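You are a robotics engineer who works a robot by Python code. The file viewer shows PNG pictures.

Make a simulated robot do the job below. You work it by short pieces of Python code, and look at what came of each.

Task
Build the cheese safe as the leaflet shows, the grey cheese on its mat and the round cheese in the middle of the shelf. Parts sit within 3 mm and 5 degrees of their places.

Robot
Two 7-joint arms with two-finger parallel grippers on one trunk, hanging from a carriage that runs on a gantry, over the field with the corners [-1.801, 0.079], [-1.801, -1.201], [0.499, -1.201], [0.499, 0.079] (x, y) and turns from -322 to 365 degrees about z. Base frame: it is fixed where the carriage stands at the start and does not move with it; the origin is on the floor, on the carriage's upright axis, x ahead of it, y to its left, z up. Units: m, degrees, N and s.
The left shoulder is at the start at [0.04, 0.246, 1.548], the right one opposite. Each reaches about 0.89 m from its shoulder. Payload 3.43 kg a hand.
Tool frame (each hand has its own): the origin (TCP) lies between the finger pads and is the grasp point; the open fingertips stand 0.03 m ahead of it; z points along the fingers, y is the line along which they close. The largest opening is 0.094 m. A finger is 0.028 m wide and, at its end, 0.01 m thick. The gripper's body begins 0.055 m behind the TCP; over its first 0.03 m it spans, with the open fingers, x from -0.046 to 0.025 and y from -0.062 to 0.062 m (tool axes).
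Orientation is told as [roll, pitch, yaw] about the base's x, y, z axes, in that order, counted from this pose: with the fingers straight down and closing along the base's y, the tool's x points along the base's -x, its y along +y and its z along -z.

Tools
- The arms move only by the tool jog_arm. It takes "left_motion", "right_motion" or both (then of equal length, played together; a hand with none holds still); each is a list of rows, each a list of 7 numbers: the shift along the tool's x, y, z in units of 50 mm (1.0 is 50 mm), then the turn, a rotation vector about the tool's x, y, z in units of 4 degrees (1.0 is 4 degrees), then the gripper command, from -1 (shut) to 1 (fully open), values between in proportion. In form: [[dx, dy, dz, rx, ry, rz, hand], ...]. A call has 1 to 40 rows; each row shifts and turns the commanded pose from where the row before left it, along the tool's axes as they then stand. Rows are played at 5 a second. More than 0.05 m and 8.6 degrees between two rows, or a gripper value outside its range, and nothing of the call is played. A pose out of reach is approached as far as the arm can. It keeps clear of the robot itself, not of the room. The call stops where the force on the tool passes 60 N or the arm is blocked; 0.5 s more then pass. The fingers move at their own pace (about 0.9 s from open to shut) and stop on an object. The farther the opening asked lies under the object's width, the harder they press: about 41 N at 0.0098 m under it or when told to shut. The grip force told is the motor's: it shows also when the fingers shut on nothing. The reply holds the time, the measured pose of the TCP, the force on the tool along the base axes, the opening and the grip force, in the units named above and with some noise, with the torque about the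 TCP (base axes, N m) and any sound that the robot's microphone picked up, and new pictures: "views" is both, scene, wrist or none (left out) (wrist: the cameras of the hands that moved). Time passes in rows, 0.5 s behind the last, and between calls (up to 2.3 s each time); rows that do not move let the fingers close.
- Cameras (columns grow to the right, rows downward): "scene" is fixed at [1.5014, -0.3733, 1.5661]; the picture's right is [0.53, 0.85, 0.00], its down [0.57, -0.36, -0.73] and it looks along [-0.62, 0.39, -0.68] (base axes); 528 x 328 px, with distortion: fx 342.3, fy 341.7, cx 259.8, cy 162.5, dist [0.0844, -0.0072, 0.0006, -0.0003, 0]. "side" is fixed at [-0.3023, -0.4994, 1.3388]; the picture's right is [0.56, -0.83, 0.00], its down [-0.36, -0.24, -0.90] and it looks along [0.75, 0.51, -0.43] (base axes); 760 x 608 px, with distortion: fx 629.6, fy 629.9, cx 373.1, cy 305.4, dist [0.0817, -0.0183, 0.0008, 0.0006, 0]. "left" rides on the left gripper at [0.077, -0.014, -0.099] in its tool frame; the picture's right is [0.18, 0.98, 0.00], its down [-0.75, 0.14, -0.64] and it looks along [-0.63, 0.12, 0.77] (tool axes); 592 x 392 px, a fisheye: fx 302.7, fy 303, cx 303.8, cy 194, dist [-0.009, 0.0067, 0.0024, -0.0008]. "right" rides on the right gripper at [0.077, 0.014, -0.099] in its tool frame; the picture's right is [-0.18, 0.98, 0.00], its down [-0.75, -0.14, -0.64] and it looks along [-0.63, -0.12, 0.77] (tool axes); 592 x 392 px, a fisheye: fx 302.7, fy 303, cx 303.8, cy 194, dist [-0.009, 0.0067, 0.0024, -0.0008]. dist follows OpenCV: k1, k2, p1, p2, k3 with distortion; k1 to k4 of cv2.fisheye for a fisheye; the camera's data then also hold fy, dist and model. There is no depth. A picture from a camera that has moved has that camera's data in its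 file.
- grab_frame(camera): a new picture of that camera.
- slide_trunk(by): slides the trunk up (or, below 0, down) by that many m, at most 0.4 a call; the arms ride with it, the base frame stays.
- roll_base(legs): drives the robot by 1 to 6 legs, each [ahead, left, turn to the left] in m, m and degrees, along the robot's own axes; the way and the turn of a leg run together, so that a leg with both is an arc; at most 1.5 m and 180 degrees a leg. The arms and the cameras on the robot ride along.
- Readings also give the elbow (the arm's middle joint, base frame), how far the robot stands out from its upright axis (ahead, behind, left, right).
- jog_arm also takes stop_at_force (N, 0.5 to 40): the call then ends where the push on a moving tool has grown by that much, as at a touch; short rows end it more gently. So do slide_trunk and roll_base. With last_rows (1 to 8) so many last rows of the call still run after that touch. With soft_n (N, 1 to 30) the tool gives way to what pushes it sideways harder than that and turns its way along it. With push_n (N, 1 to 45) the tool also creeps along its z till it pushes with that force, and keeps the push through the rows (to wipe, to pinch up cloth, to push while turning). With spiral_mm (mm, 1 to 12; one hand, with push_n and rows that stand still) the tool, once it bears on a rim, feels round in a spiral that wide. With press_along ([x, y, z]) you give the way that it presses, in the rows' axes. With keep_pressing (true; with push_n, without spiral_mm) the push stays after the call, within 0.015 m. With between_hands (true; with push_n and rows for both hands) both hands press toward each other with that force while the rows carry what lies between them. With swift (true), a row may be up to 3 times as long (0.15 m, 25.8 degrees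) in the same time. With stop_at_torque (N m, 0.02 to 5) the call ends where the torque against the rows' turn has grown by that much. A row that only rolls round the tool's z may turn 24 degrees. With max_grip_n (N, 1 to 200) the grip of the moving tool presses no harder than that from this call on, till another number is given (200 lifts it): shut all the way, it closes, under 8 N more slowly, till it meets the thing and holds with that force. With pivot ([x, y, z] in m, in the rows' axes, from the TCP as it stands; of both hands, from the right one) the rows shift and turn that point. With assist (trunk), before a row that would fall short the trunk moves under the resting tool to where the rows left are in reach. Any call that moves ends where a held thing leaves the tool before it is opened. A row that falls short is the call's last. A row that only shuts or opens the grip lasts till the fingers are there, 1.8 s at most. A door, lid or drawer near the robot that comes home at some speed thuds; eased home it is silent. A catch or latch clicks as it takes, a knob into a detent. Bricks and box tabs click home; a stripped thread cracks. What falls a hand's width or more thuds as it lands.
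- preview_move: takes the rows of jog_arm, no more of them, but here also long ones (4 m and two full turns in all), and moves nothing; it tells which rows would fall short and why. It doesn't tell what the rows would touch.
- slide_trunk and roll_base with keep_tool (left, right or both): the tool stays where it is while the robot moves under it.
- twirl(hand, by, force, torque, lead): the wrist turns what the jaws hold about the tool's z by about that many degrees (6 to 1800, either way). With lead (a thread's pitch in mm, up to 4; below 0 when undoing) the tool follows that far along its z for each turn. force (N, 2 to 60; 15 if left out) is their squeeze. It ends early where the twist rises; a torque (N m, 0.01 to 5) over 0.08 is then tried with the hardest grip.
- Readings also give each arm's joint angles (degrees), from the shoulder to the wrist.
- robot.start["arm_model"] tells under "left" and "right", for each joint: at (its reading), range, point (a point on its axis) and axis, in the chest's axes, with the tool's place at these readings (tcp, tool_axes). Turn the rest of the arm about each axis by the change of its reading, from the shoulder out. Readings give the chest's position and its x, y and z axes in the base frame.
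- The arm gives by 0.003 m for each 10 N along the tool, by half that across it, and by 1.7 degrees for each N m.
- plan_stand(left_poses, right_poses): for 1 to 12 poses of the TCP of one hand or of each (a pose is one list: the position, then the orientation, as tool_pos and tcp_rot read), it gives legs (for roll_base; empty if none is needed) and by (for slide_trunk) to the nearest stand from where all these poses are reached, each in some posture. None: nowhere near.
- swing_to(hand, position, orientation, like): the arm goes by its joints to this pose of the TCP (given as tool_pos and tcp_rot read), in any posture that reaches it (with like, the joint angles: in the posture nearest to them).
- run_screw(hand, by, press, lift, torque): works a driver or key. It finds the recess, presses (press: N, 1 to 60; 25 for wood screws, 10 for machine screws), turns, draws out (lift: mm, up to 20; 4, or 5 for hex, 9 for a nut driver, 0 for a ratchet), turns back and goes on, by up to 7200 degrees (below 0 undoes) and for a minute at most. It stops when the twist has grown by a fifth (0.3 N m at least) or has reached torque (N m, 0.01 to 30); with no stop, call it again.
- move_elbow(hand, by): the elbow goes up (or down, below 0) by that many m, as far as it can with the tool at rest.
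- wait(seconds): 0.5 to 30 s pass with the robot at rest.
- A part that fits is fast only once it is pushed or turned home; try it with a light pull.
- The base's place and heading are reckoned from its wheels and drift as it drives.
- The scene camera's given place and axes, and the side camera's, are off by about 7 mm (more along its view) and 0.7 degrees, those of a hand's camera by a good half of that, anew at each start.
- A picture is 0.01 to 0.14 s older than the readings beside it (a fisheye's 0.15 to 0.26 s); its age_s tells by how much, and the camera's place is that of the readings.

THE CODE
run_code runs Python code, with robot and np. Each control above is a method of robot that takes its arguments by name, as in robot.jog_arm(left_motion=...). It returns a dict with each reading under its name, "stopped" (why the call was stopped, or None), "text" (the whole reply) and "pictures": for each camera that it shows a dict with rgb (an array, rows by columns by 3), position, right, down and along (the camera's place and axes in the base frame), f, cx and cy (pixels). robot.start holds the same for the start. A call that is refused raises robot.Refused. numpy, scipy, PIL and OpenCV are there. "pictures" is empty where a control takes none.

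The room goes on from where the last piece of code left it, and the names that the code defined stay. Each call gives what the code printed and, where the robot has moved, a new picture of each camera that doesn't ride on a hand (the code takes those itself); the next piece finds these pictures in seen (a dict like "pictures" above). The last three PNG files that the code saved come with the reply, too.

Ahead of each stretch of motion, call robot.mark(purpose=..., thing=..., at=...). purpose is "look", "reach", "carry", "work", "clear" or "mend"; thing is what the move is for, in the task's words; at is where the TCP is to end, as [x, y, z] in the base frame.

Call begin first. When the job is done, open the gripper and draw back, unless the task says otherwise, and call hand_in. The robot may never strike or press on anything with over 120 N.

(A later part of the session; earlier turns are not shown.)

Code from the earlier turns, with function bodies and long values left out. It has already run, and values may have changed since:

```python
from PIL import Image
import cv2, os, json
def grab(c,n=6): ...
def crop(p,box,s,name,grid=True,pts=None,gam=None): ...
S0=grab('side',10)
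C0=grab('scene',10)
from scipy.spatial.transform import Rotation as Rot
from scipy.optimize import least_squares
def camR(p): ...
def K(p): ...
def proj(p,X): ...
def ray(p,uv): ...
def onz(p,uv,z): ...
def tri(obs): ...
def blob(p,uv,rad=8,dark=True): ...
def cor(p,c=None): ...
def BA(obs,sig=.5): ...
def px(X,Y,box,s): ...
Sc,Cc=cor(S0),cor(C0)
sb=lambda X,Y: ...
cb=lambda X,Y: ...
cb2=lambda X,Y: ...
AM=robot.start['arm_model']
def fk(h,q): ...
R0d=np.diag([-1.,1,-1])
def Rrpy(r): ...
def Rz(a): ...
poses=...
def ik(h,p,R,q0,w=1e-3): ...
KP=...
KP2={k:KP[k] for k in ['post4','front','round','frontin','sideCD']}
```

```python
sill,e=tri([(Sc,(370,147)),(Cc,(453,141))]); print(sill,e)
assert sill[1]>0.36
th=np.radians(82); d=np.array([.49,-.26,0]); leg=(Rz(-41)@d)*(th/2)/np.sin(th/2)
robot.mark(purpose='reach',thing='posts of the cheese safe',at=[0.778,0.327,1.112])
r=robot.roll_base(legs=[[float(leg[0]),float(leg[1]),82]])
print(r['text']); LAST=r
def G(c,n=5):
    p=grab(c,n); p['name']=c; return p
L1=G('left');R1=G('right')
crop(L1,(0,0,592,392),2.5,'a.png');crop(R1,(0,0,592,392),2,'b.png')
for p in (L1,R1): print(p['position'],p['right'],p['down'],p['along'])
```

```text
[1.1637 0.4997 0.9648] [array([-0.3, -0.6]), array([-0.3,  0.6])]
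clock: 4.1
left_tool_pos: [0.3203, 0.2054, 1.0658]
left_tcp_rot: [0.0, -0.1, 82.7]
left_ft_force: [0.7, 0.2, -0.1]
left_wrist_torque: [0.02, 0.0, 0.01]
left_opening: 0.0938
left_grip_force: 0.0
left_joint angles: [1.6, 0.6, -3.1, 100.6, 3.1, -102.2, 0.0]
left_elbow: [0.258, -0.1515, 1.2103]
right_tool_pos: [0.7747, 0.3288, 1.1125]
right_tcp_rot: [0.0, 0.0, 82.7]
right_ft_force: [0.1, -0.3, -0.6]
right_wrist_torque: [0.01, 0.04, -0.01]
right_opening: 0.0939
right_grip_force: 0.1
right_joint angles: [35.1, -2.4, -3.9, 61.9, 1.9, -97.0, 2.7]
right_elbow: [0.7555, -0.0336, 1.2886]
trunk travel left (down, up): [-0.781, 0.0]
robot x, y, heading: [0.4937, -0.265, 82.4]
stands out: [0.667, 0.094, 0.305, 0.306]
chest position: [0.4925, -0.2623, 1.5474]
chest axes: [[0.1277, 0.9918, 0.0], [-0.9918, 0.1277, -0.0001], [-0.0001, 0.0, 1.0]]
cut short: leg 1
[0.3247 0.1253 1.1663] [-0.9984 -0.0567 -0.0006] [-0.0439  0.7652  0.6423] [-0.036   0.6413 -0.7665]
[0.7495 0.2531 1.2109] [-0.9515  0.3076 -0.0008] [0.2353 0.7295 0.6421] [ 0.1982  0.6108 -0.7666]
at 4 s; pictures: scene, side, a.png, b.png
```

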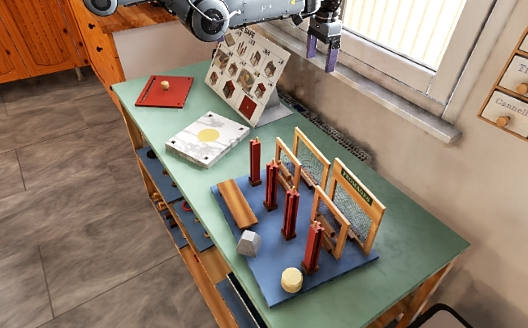

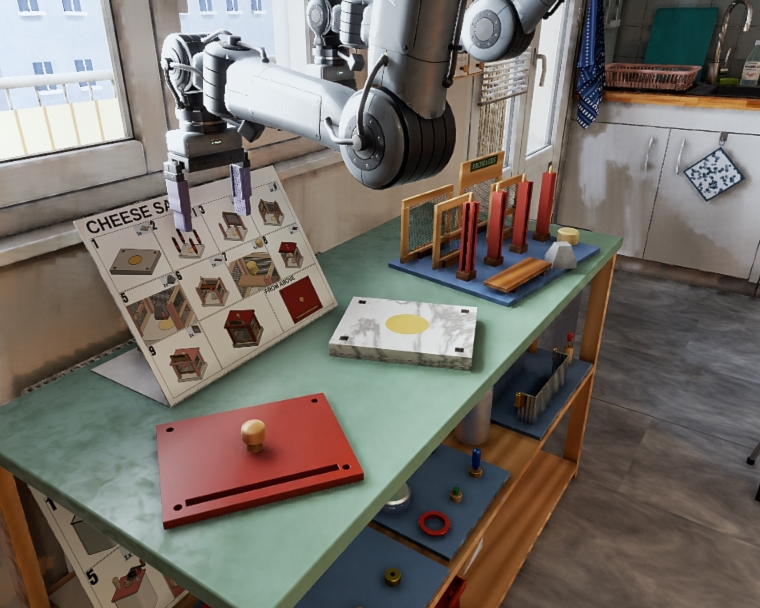

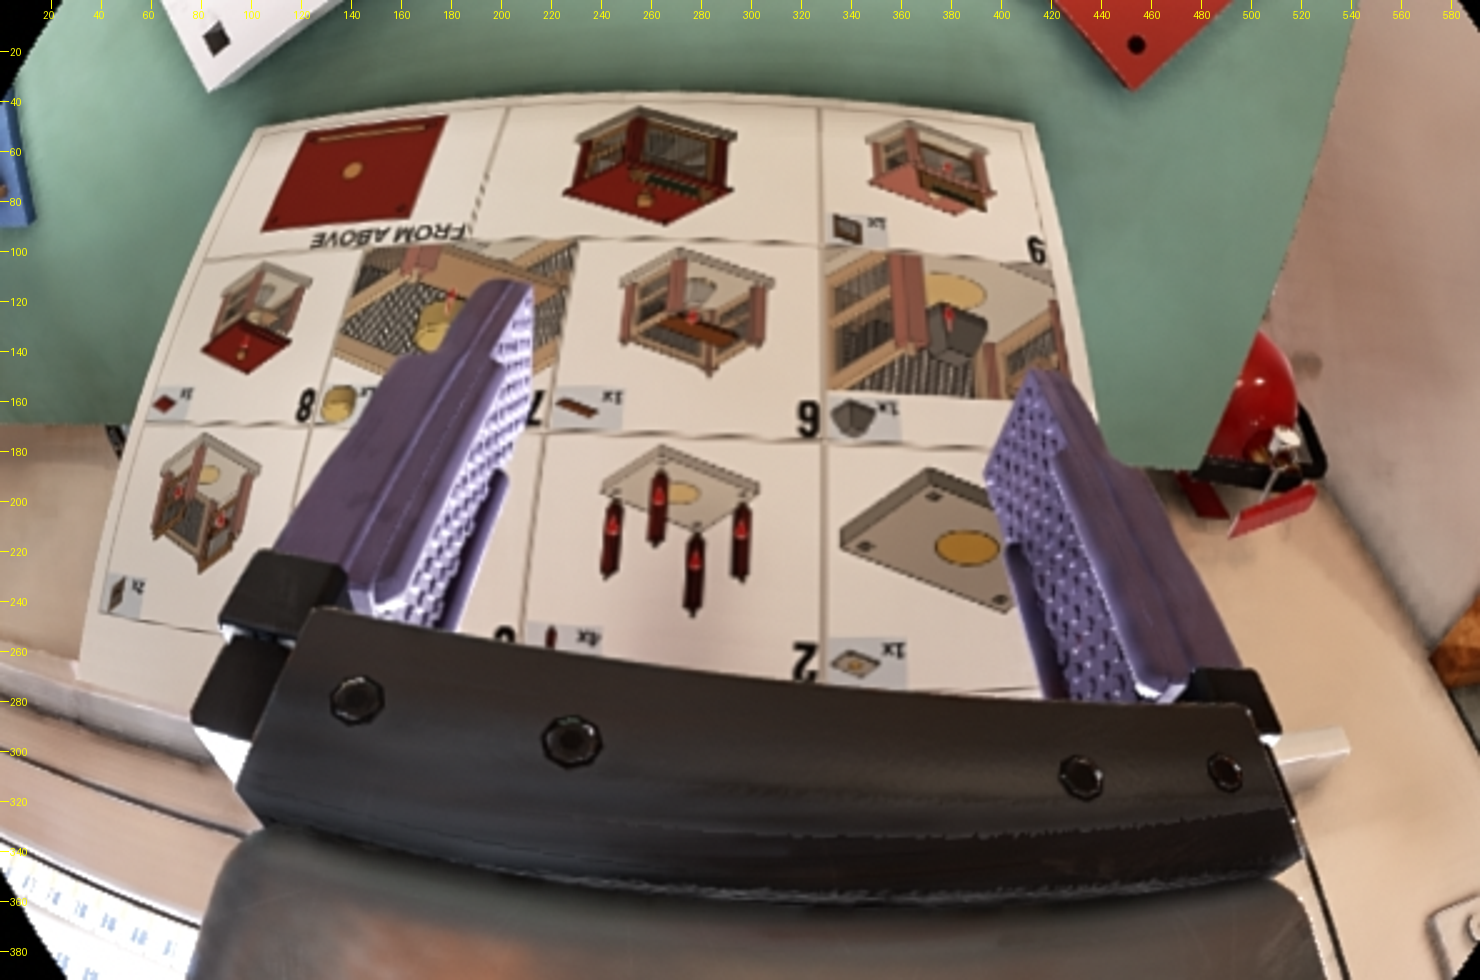

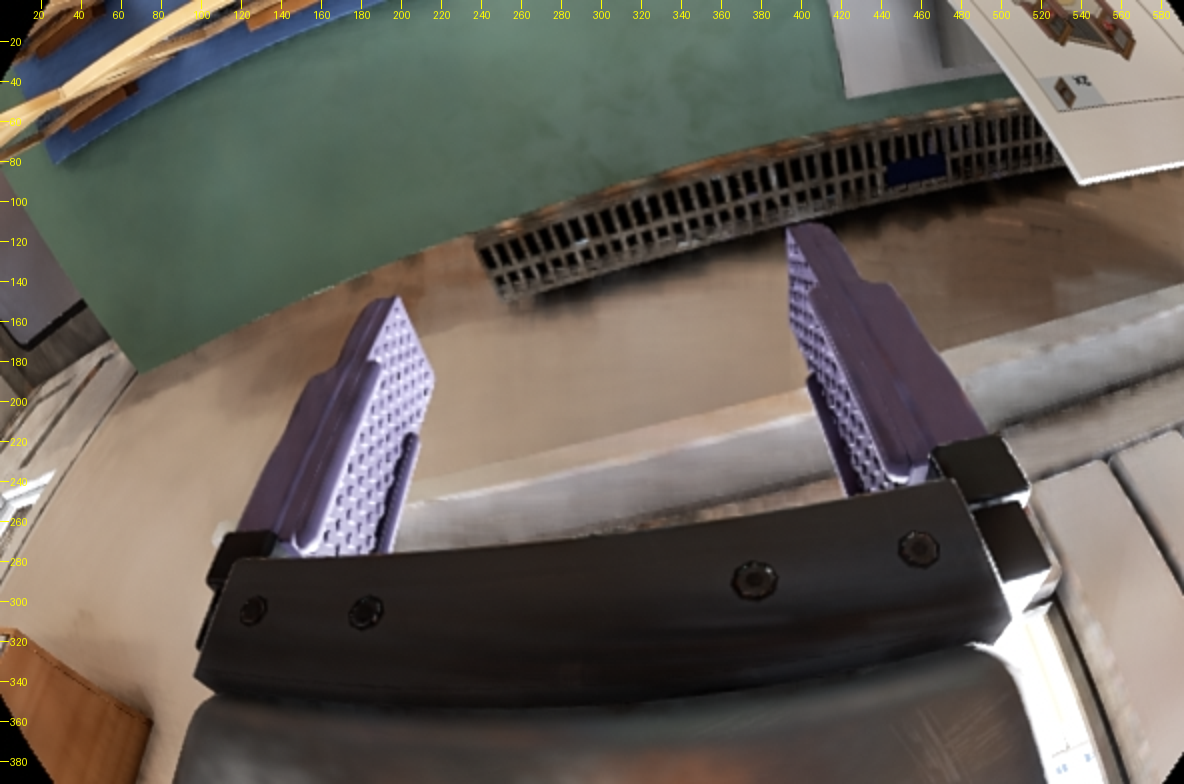

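```python
def rect(p,O,U,V,W,Hh,s):
    xs=(np.arange(int(W*s))+.5)/s; ys=(np.arange(int(Hh*s))+.5)/s
    X=np.array(O)+xs[None,:,None]*np.array(U)+ys[:,None,None]*np.array(V)
    uv=proj(p,X.reshape(-1,3)).reshape(len(ys),len(xs),2).astype(np.float32)
    return cv2.remap(p['rgb'],uv[...,0],uv[...,1],cv2.INTER_CUBIC)
L1=G('left',12)
TR=np.array([.6076,.3433,1.0459]);BR=np.array([.6042,.1986,.7846]);BL=np.array([.1809,.1935,.786])
U=(BR-BL)/np.linalg.norm(BR-BL);V=(BR-TR)/np.linalg.norm(BR-TR)
a=rect(cor(L1),TR-U*.423+V*.05,U,V,.43,.26,4000)
Image.fromarray((255*(a/255.)**.7).astype(np.uint8)).save('a.png')
S1=G('side',10);C1=G('scene',10)
crop(S1,(150,100,280,245),8,'b.png')
crop(R1,(150,95,450,260),5,'c.png')
```

```text
at 4 s; pictures: a.png, b.png, c.png
```

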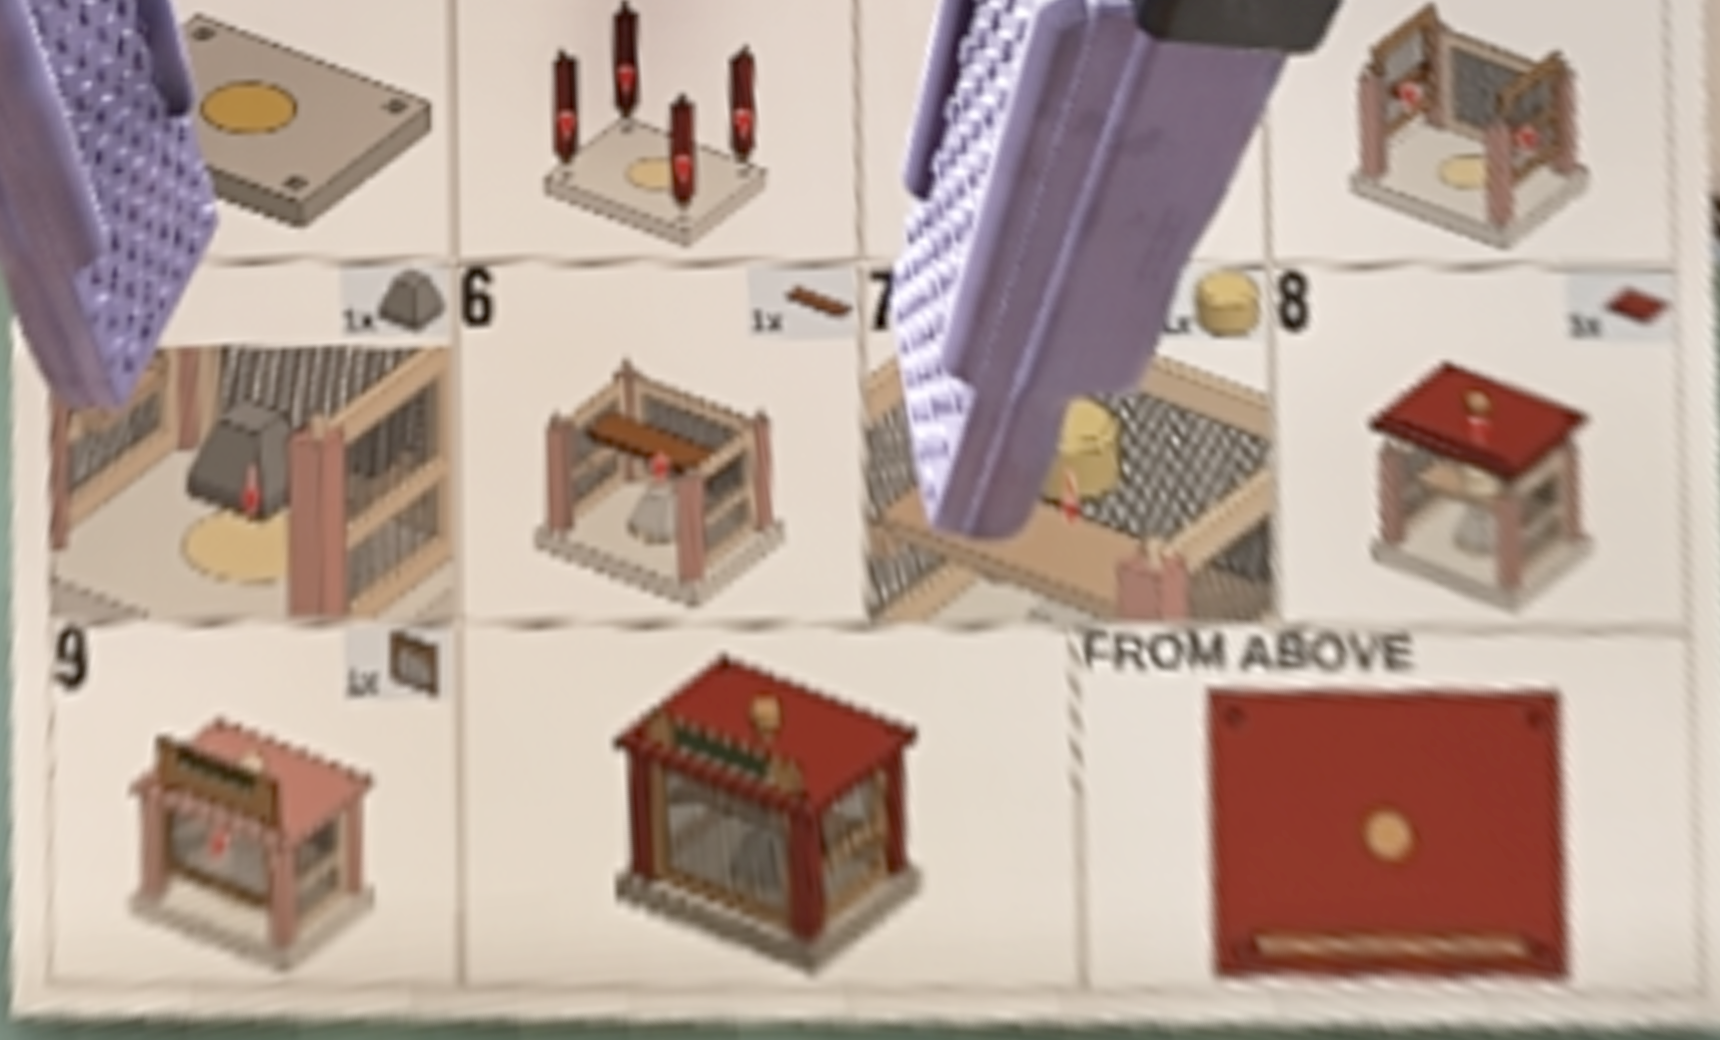

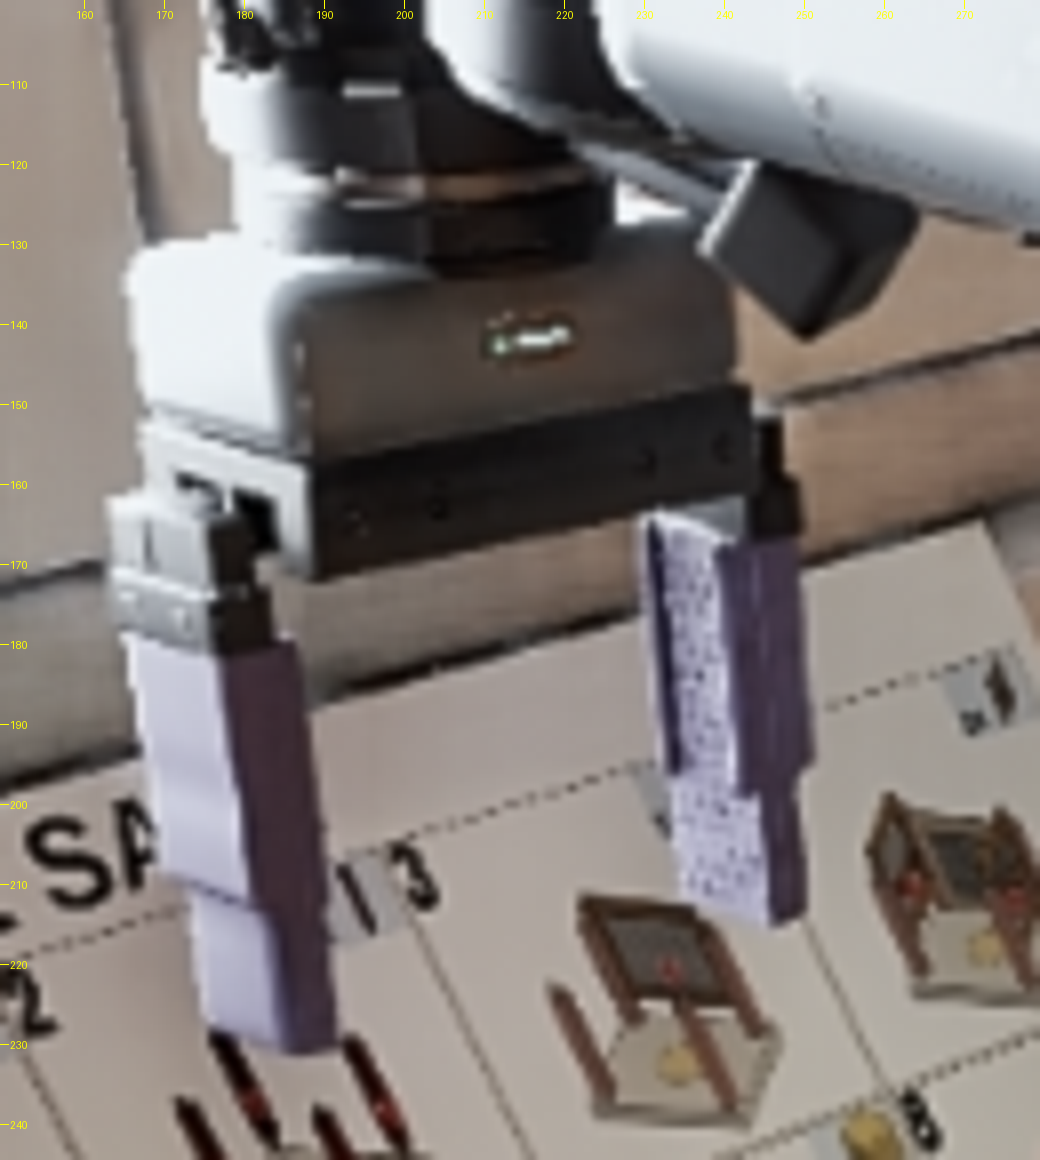

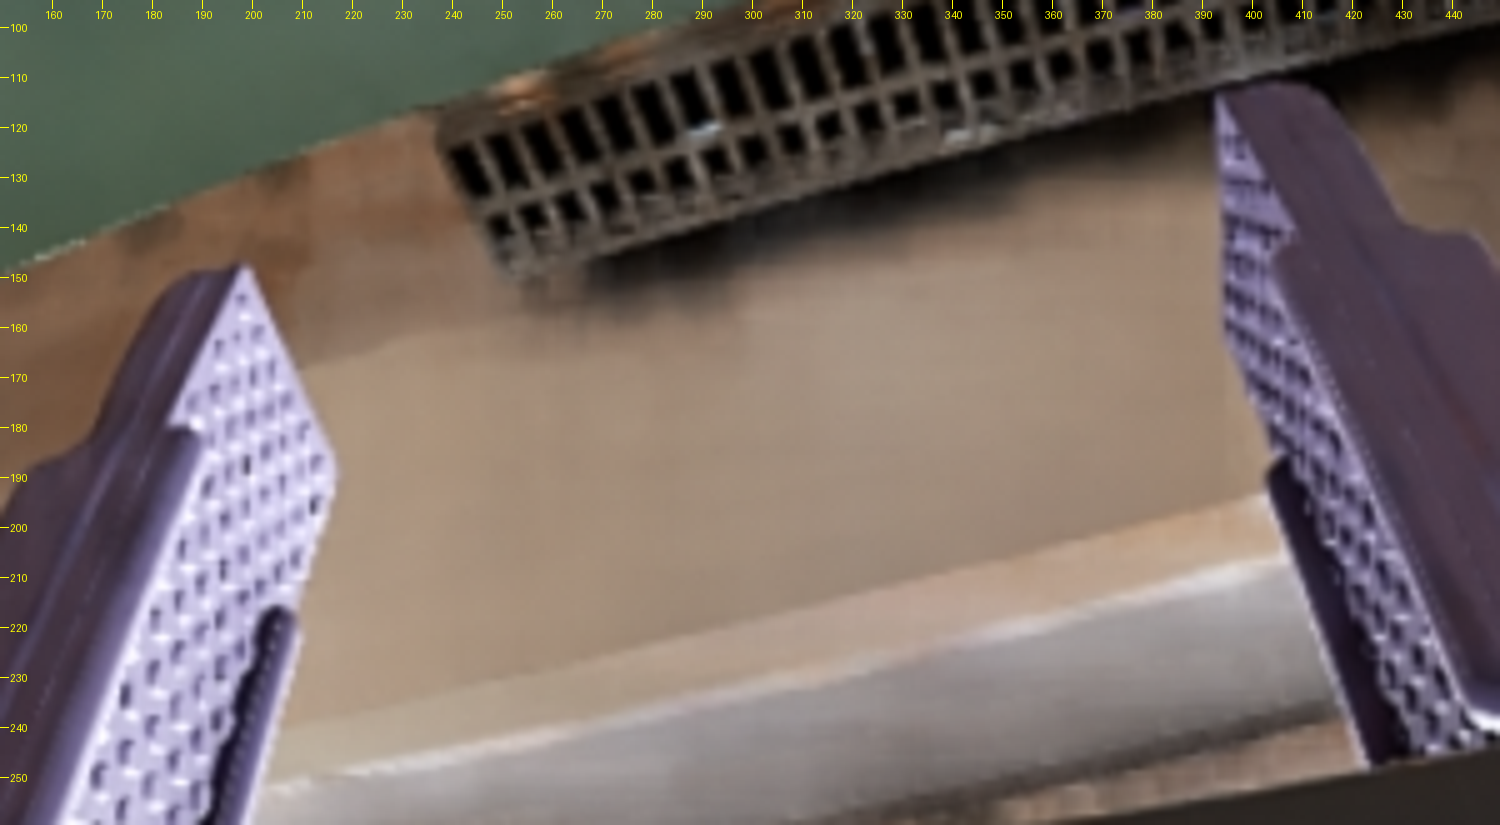

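```python
from scipy.ndimage import gaussian_filter1d
from scipy.spatial.transform import Slerp
LOG=[]
MNT={}
for h,s in (('left',-1),('right',1)):
    M=np.array([[-.184*s,.9829,0],[-.7536,-.1411*s,-.642],[-.631,-.1181*s,.7667]]);U_,_,V_=np.linalg.svd(M)
    MNT[h]=(np.array([.077,.0143*s,-.099]),U_@V_)
def tool_from_cam(p,h):
    R=camR(p).T@MNT[h][1]; return p['position']-R@MNT[h][0],R
def rpy(R): return Rot.from_matrix(R@R0d).as_euler('xyz',degrees=True)
def est(r,h):
    p=robot.grab_frame(camera=h)['pictures'][h]
    t1,Ra=tool_from_cam(p,h); t2=np.array(r[h+'_tool_pos']);Rb=Rrpy(r[h+'_tcp_rot'])
    t,Rq,_=fk(h,r[h+'_joint angles']); A=np.array(r['chest axes']).T; t3=A@t+np.array(r['chest position'])
    LOG.append(dict(h=h,clock=r['clock'],cam=t1,tool=t2,fk=t3,fkc=t,Rcam=Ra,Rtool=Rb,Rfk=Rq,chest=np.array(r['chest position']),A=A,cmd=CMD[h][0].copy() if h in CMD else None))
    return (t1+t2)/2,Rot.from_matrix([Ra,Rb]).mean().as_matrix()
CMD={};POSE={};GRIP={'left':1.,'right':1.}
for h in('left','right'): POSE[h]=est(LAST,h);CMD[h]=(POSE[h][0].copy(),Rz(rpy(POSE[h][1])[2])@R0d);print(h,POSE[h][0],rpy(POSE[h][1]))
L1['tool']=POSE['left'];R1['tool']=POSE['right']
def gv(w): return float(np.clip(w/.094*2-1,-1,1))
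def plan(h,wps,v=.04,w=7.5,rnd=.02,nmin=2):
    # wps: (pos, yaw or R or None, opening or None)
    P=[CMD[h][0]];Rs=[CMD[h][1]];g=[GRIP[h]]
    for p,y,o in wps:
        P.append(np.array(p,float));Rs.append(Rs[-1] if y is None else (Rz(y)@R0d if np.isscalar(y) else y));g.append(g[-1] if o is None else gv(o))
    P=np.array(P);RR=Rot.from_matrix(Rs)
    seg=[max(np.linalg.norm(P[i+1]-P[i])/v,np.degrees((RR[i+1]*RR[i].inv()).magnitude())/w,1e-3) for i in range(len(P)-1)]
    s=np.r_[0,np.cumsum(seg)];N=1000;ss=np.linspace(0,s[-1],N)
    D=np.array([np.interp(ss,s,P[:,k]) for k in range(3)]).T
    if len(P)>2 and rnd>0:
        sg=min(rnd/v/s[-1]*N/1.5,N/5); ext=np.r_[2*D[0]-D[:0:-1],D,2*D[-1]-D[-2::-1]]
        D=gaussian_filter1d(ext,sg,axis=0)[N-1:2*N-1]
    ramp=[.35,.7]; n=max(int(np.ceil(s[-1]-2.1)),0)
    prof=np.array(ramp+[1]*n+ramp[::-1]) if s[-1]>1 else np.ones(nmin)
    u=np.clip(np.cumsum(prof)/prof.sum()*s[-1],0,s[-1])
    sl=Slerp(s,RR)
    return [(np.array([np.interp(x,ss,D[:,k]) for k in range(3)]),sl(x).as_matrix(),float(np.interp(x,s,g))) for x in u]
def torows(h,T):
    p,R=CMD[h];rows=[]
    for q,Q,g in T:
        rows.append([float(x) for x in np.r_[R.T@(q-p)/.05,np.degrees(Rot.from_matrix(R.T@Q).as_rotvec())/4,g]]);p,R=q,Q
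    return rows
def report(r,h):
    extra=[l for l in r['text'].split('\n') if not l.startswith(('left_','right_','chest','stands','robot x','trunk','clock'))]
    print(f"t={r['clock']} {h} pos",POSE[h][0],'rpy',np.round(rpy(POSE[h][1]),2),'err mm',np.round((POSE[h][0]-CMD[h][0])*1000,1),'F',r[h+'_ft_force'],'T',r[h+'_wrist_torque'],'open',r[h+'_opening'],r[h+'_grip_force'],'\n   q',r[h+'_joint angles'],'elb',r[h+'_elbow'],'trunk',r['trunk travel left (down, up)'][1],'stopped',r['stopped'],extra)
def play(h,T,**kw):
    global LAST
    r=robot.jog_arm(**{h+'_motion':torows(h,T)},**kw);LAST=r
    CMD[h]=(T[-1][0].copy(),T[-1][1].copy());GRIP[h]=T[-1][2];POSE[h]=est(r,h);report(r,h)
    return r
def go(h,wps,v=.04,w=7.5,rnd=.02,check=True,hold=0,**kw):
    T=plan(h,wps,v,w,rnd);T+= [T[-1]]*hold
    if check:
        t=robot.preview_move(**{h+'_motion':torows(h,T)})['text']; print('preview:',len(T),t)
    return play(h,T,**kw)
def snap(h,n=6):
    p=G(h,n);p['tool']=POSE[h];return p
T=plan('right',[([.845,.08,1.10],82.3,.065),([.858,.04,1.05],82.3,.06)])
print(robot.preview_move(right_motion=torows('right',T)))
robot.mark(purpose='reach',thing='first post',at=[.858,.04,.97])
play('right',T)
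R2=snap('right');crop(R2,(0,0,592,300),2.7,'a.png')
```

```text
left [0.3204 0.2045 1.0666] [-0.0144 -0.0641 82.6746]
right [0.7741 0.3282 1.1122] [-0.025  -0.0013 82.6932]
{'stopped': None, 'text': "right hand would fall short: row 4, 5, 6, 7 (row 4: the arm would meet the robot's body; short by 0.009 m and 0.0 degrees; another posture of the arm reaches the last pose; with assist the robot looks for a place from which the rows are in reach)", 'right hand would fall short': "row 4, 5, 6, 7 (row 4: the arm would meet the robot's body; short by 0.009 m and 0.0 degrees; another posture of the arm reaches the last pose; with assist the robot looks for a place from which the rows are in reach)", 'pictures': {}}
t=6.5 right pos [0.8075 0.2109 1.1057] rpy [ 0.24  0.08 82.63] err mm [-50.5 170.9  55.7] F [-1.3, -0.4, 0.2] T [-0.01, -0.03, 0.03] open 0.076 0.1 
   q [18.4, -8.8, 19.0, 87.9, -47.3, -108.9, 29.9] elb [0.7217, -0.1168, 1.2348] trunk 0.0 stopped None ["right hand out of reach, approached as far as the arm can: row 5 (row 5: the arm would meet the robot's body; short by 0.039 m and 0.0 degrees)", "right joints allow a turn about the tool's z of: [220.0, 0.0]"]
at 6 s; pictures: scene, side, a.png
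```

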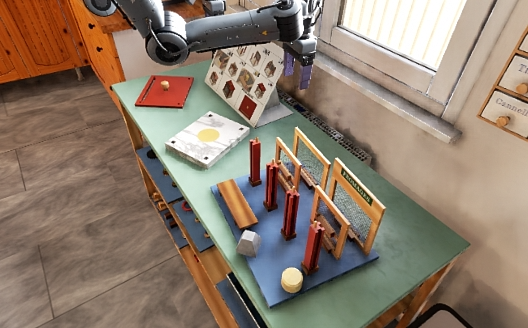

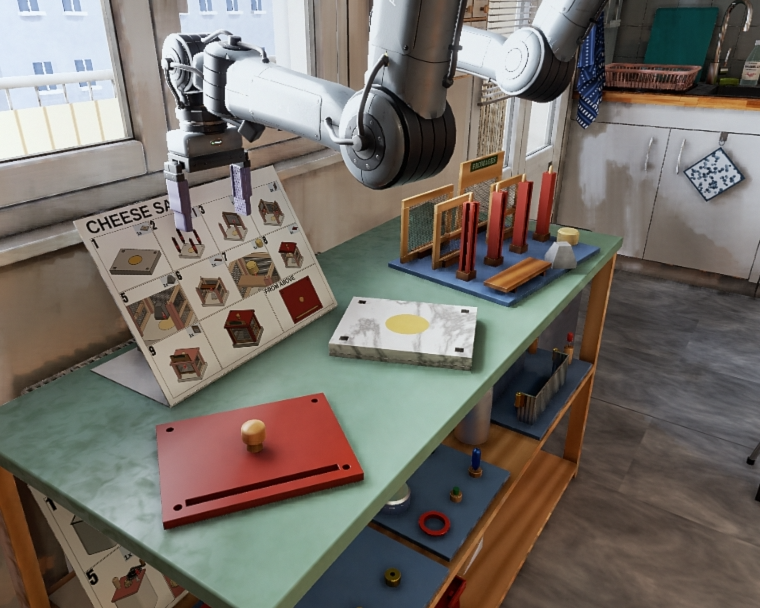

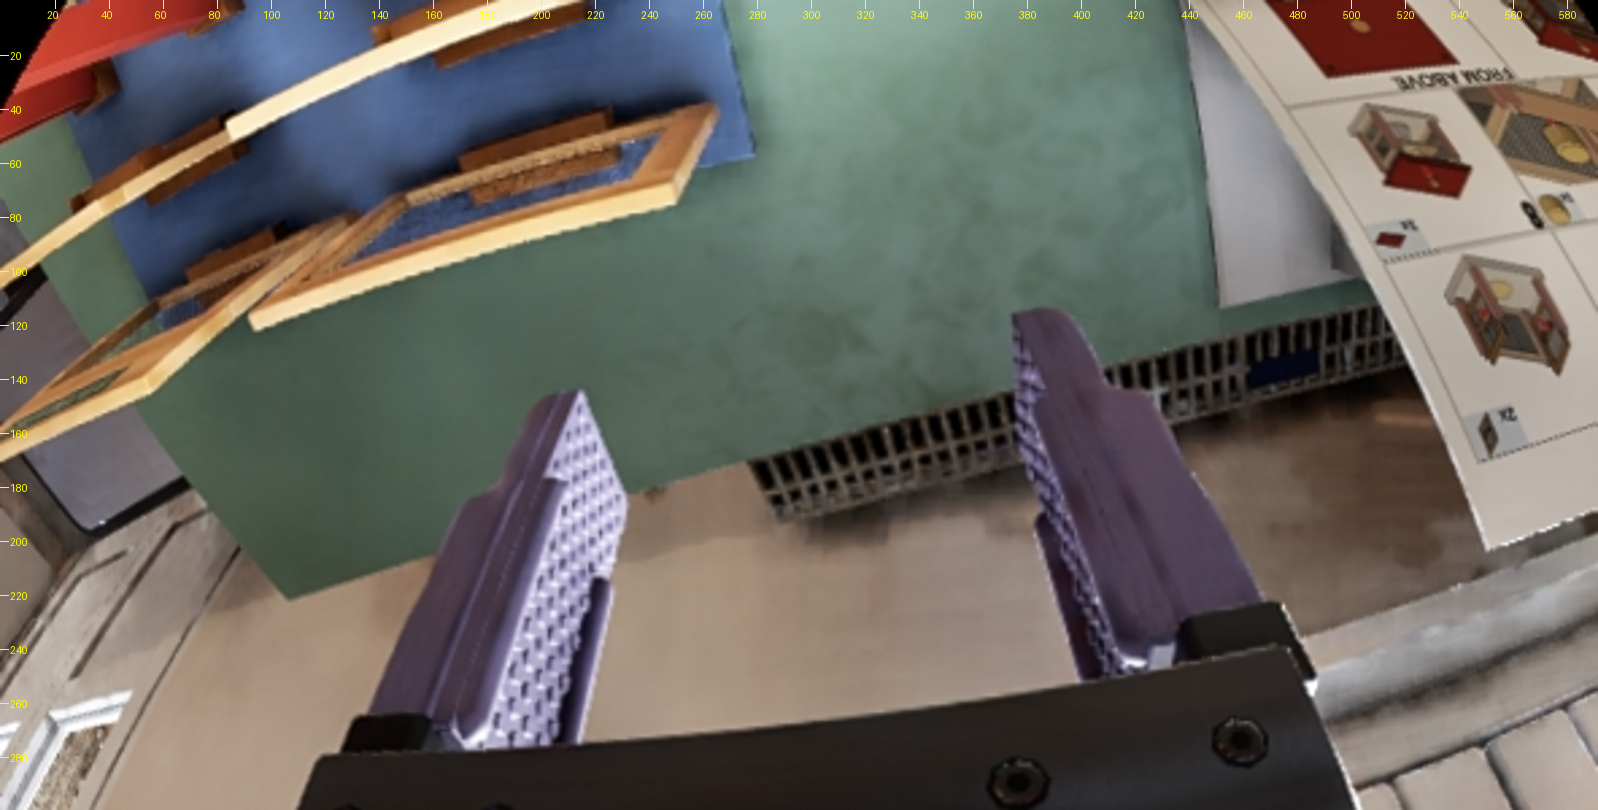

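```python
def resync(h,rot=True):
    CMD[h]=(POSE[h][0].copy(),POSE[h][1].copy() if rot else CMD[h][1])
resync('right');GRIP['right']=gv(.076)
def pv(h,T): return robot.preview_move(**{h+'_motion':torows(h,T)})['text']
def go(h,wps,v=.04,w=7.5,rnd=.02,check=True,hold=0,**kw):
    T=plan(h,wps,v,w,rnd);T+= [T[-1]]*hold
    if check:
        t=pv(h,T)
        if 'would fall short' in t and 'no row' not in t: raise Exception('preview: '+t)
    return play(h,T,**kw)
for wps in ([([.82,.17,1.05],82.3,.07),([.858,.04,1.03],82.3,.06)],[([.858,.04,1.03],82.3,.06)]):
    print(pv('right',plan('right',wps)))
wps=[([.82,.17,1.05],82.3,.07),([.858,.04,1.03],82.3,.06),([.858,.04,.97],82.3,.06),([.858,.04,1.02],82.3,.06),([.684,-.046,1.02],22.9,.06),([.684,-.046,.97],22.9,.06)]
print(pv('right',plan('right',wps)))
```

```text
every row is in reach
right hand would fall short: row 1, 2, 3, 4, 5, 6, 7 (row 1: the arm would meet the robot's body; short by 0.012 m and 0.0 degrees; another posture of the arm reaches the last pose; with assist the robot looks for a place from which the rows are in reach)
every row is in reach
at 6 s; pictures: scene, side
```

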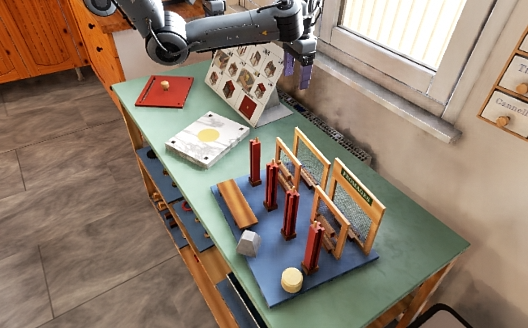

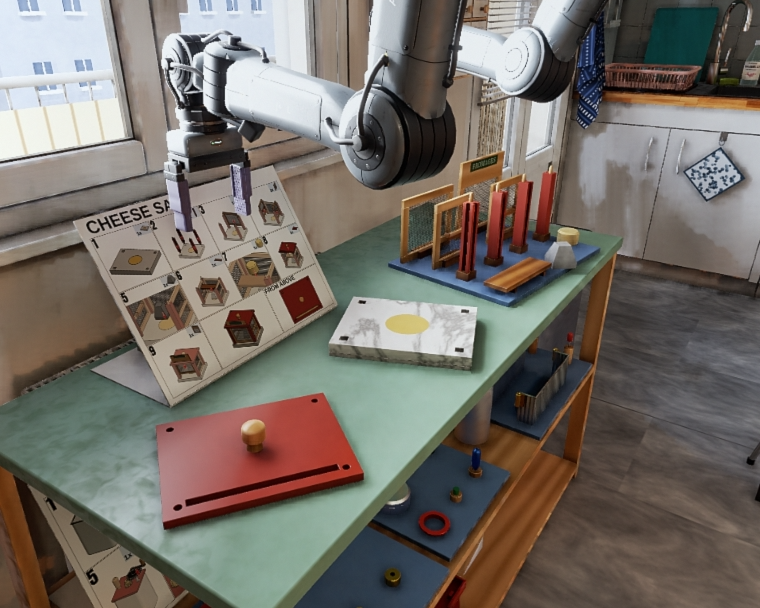

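```python
def go(h,wps,v=.04,w=7.5,rnd=.02,check=True,hold=0,**kw):
    T=plan(h,wps,v,w,rnd);T+= [T[-1]]*hold
    if check:
        t=pv(h,T)
        if not t.startswith('every row'): raise Exception('preview: '+t)
    return play(h,T,**kw)
go('right',[([.82,.17,1.05],82.3,.07),([.858,.04,1.03],82.3,.06)])
R3=snap('right');crop(R3,(0,0,592,300),2.7,'a.png');crop(R3,(200,20,400,220),6,'b.png')
S3=G('side');C3=G('scene')
```

```text
t=8.4 right pos [0.8607 0.0373 1.0322] rpy [-0.5  -0.24 82.22] err mm [ 2.7 -2.7  2.2] F [-0.3, 0.1, -0.3] T [-0.01, -0.03, 0.04] open 0.061 0.0 
   q [-5.1, -12.4, 33.3, 106.8, -56.5, -99.3, 22.0] elb [0.6885, -0.2519, 1.2136] trunk 0.0 stopped None ["right joints allow a turn about the tool's z of: [230.0, 0.0]"]
at 8 s; pictures: scene, side, a.png, b.png
```

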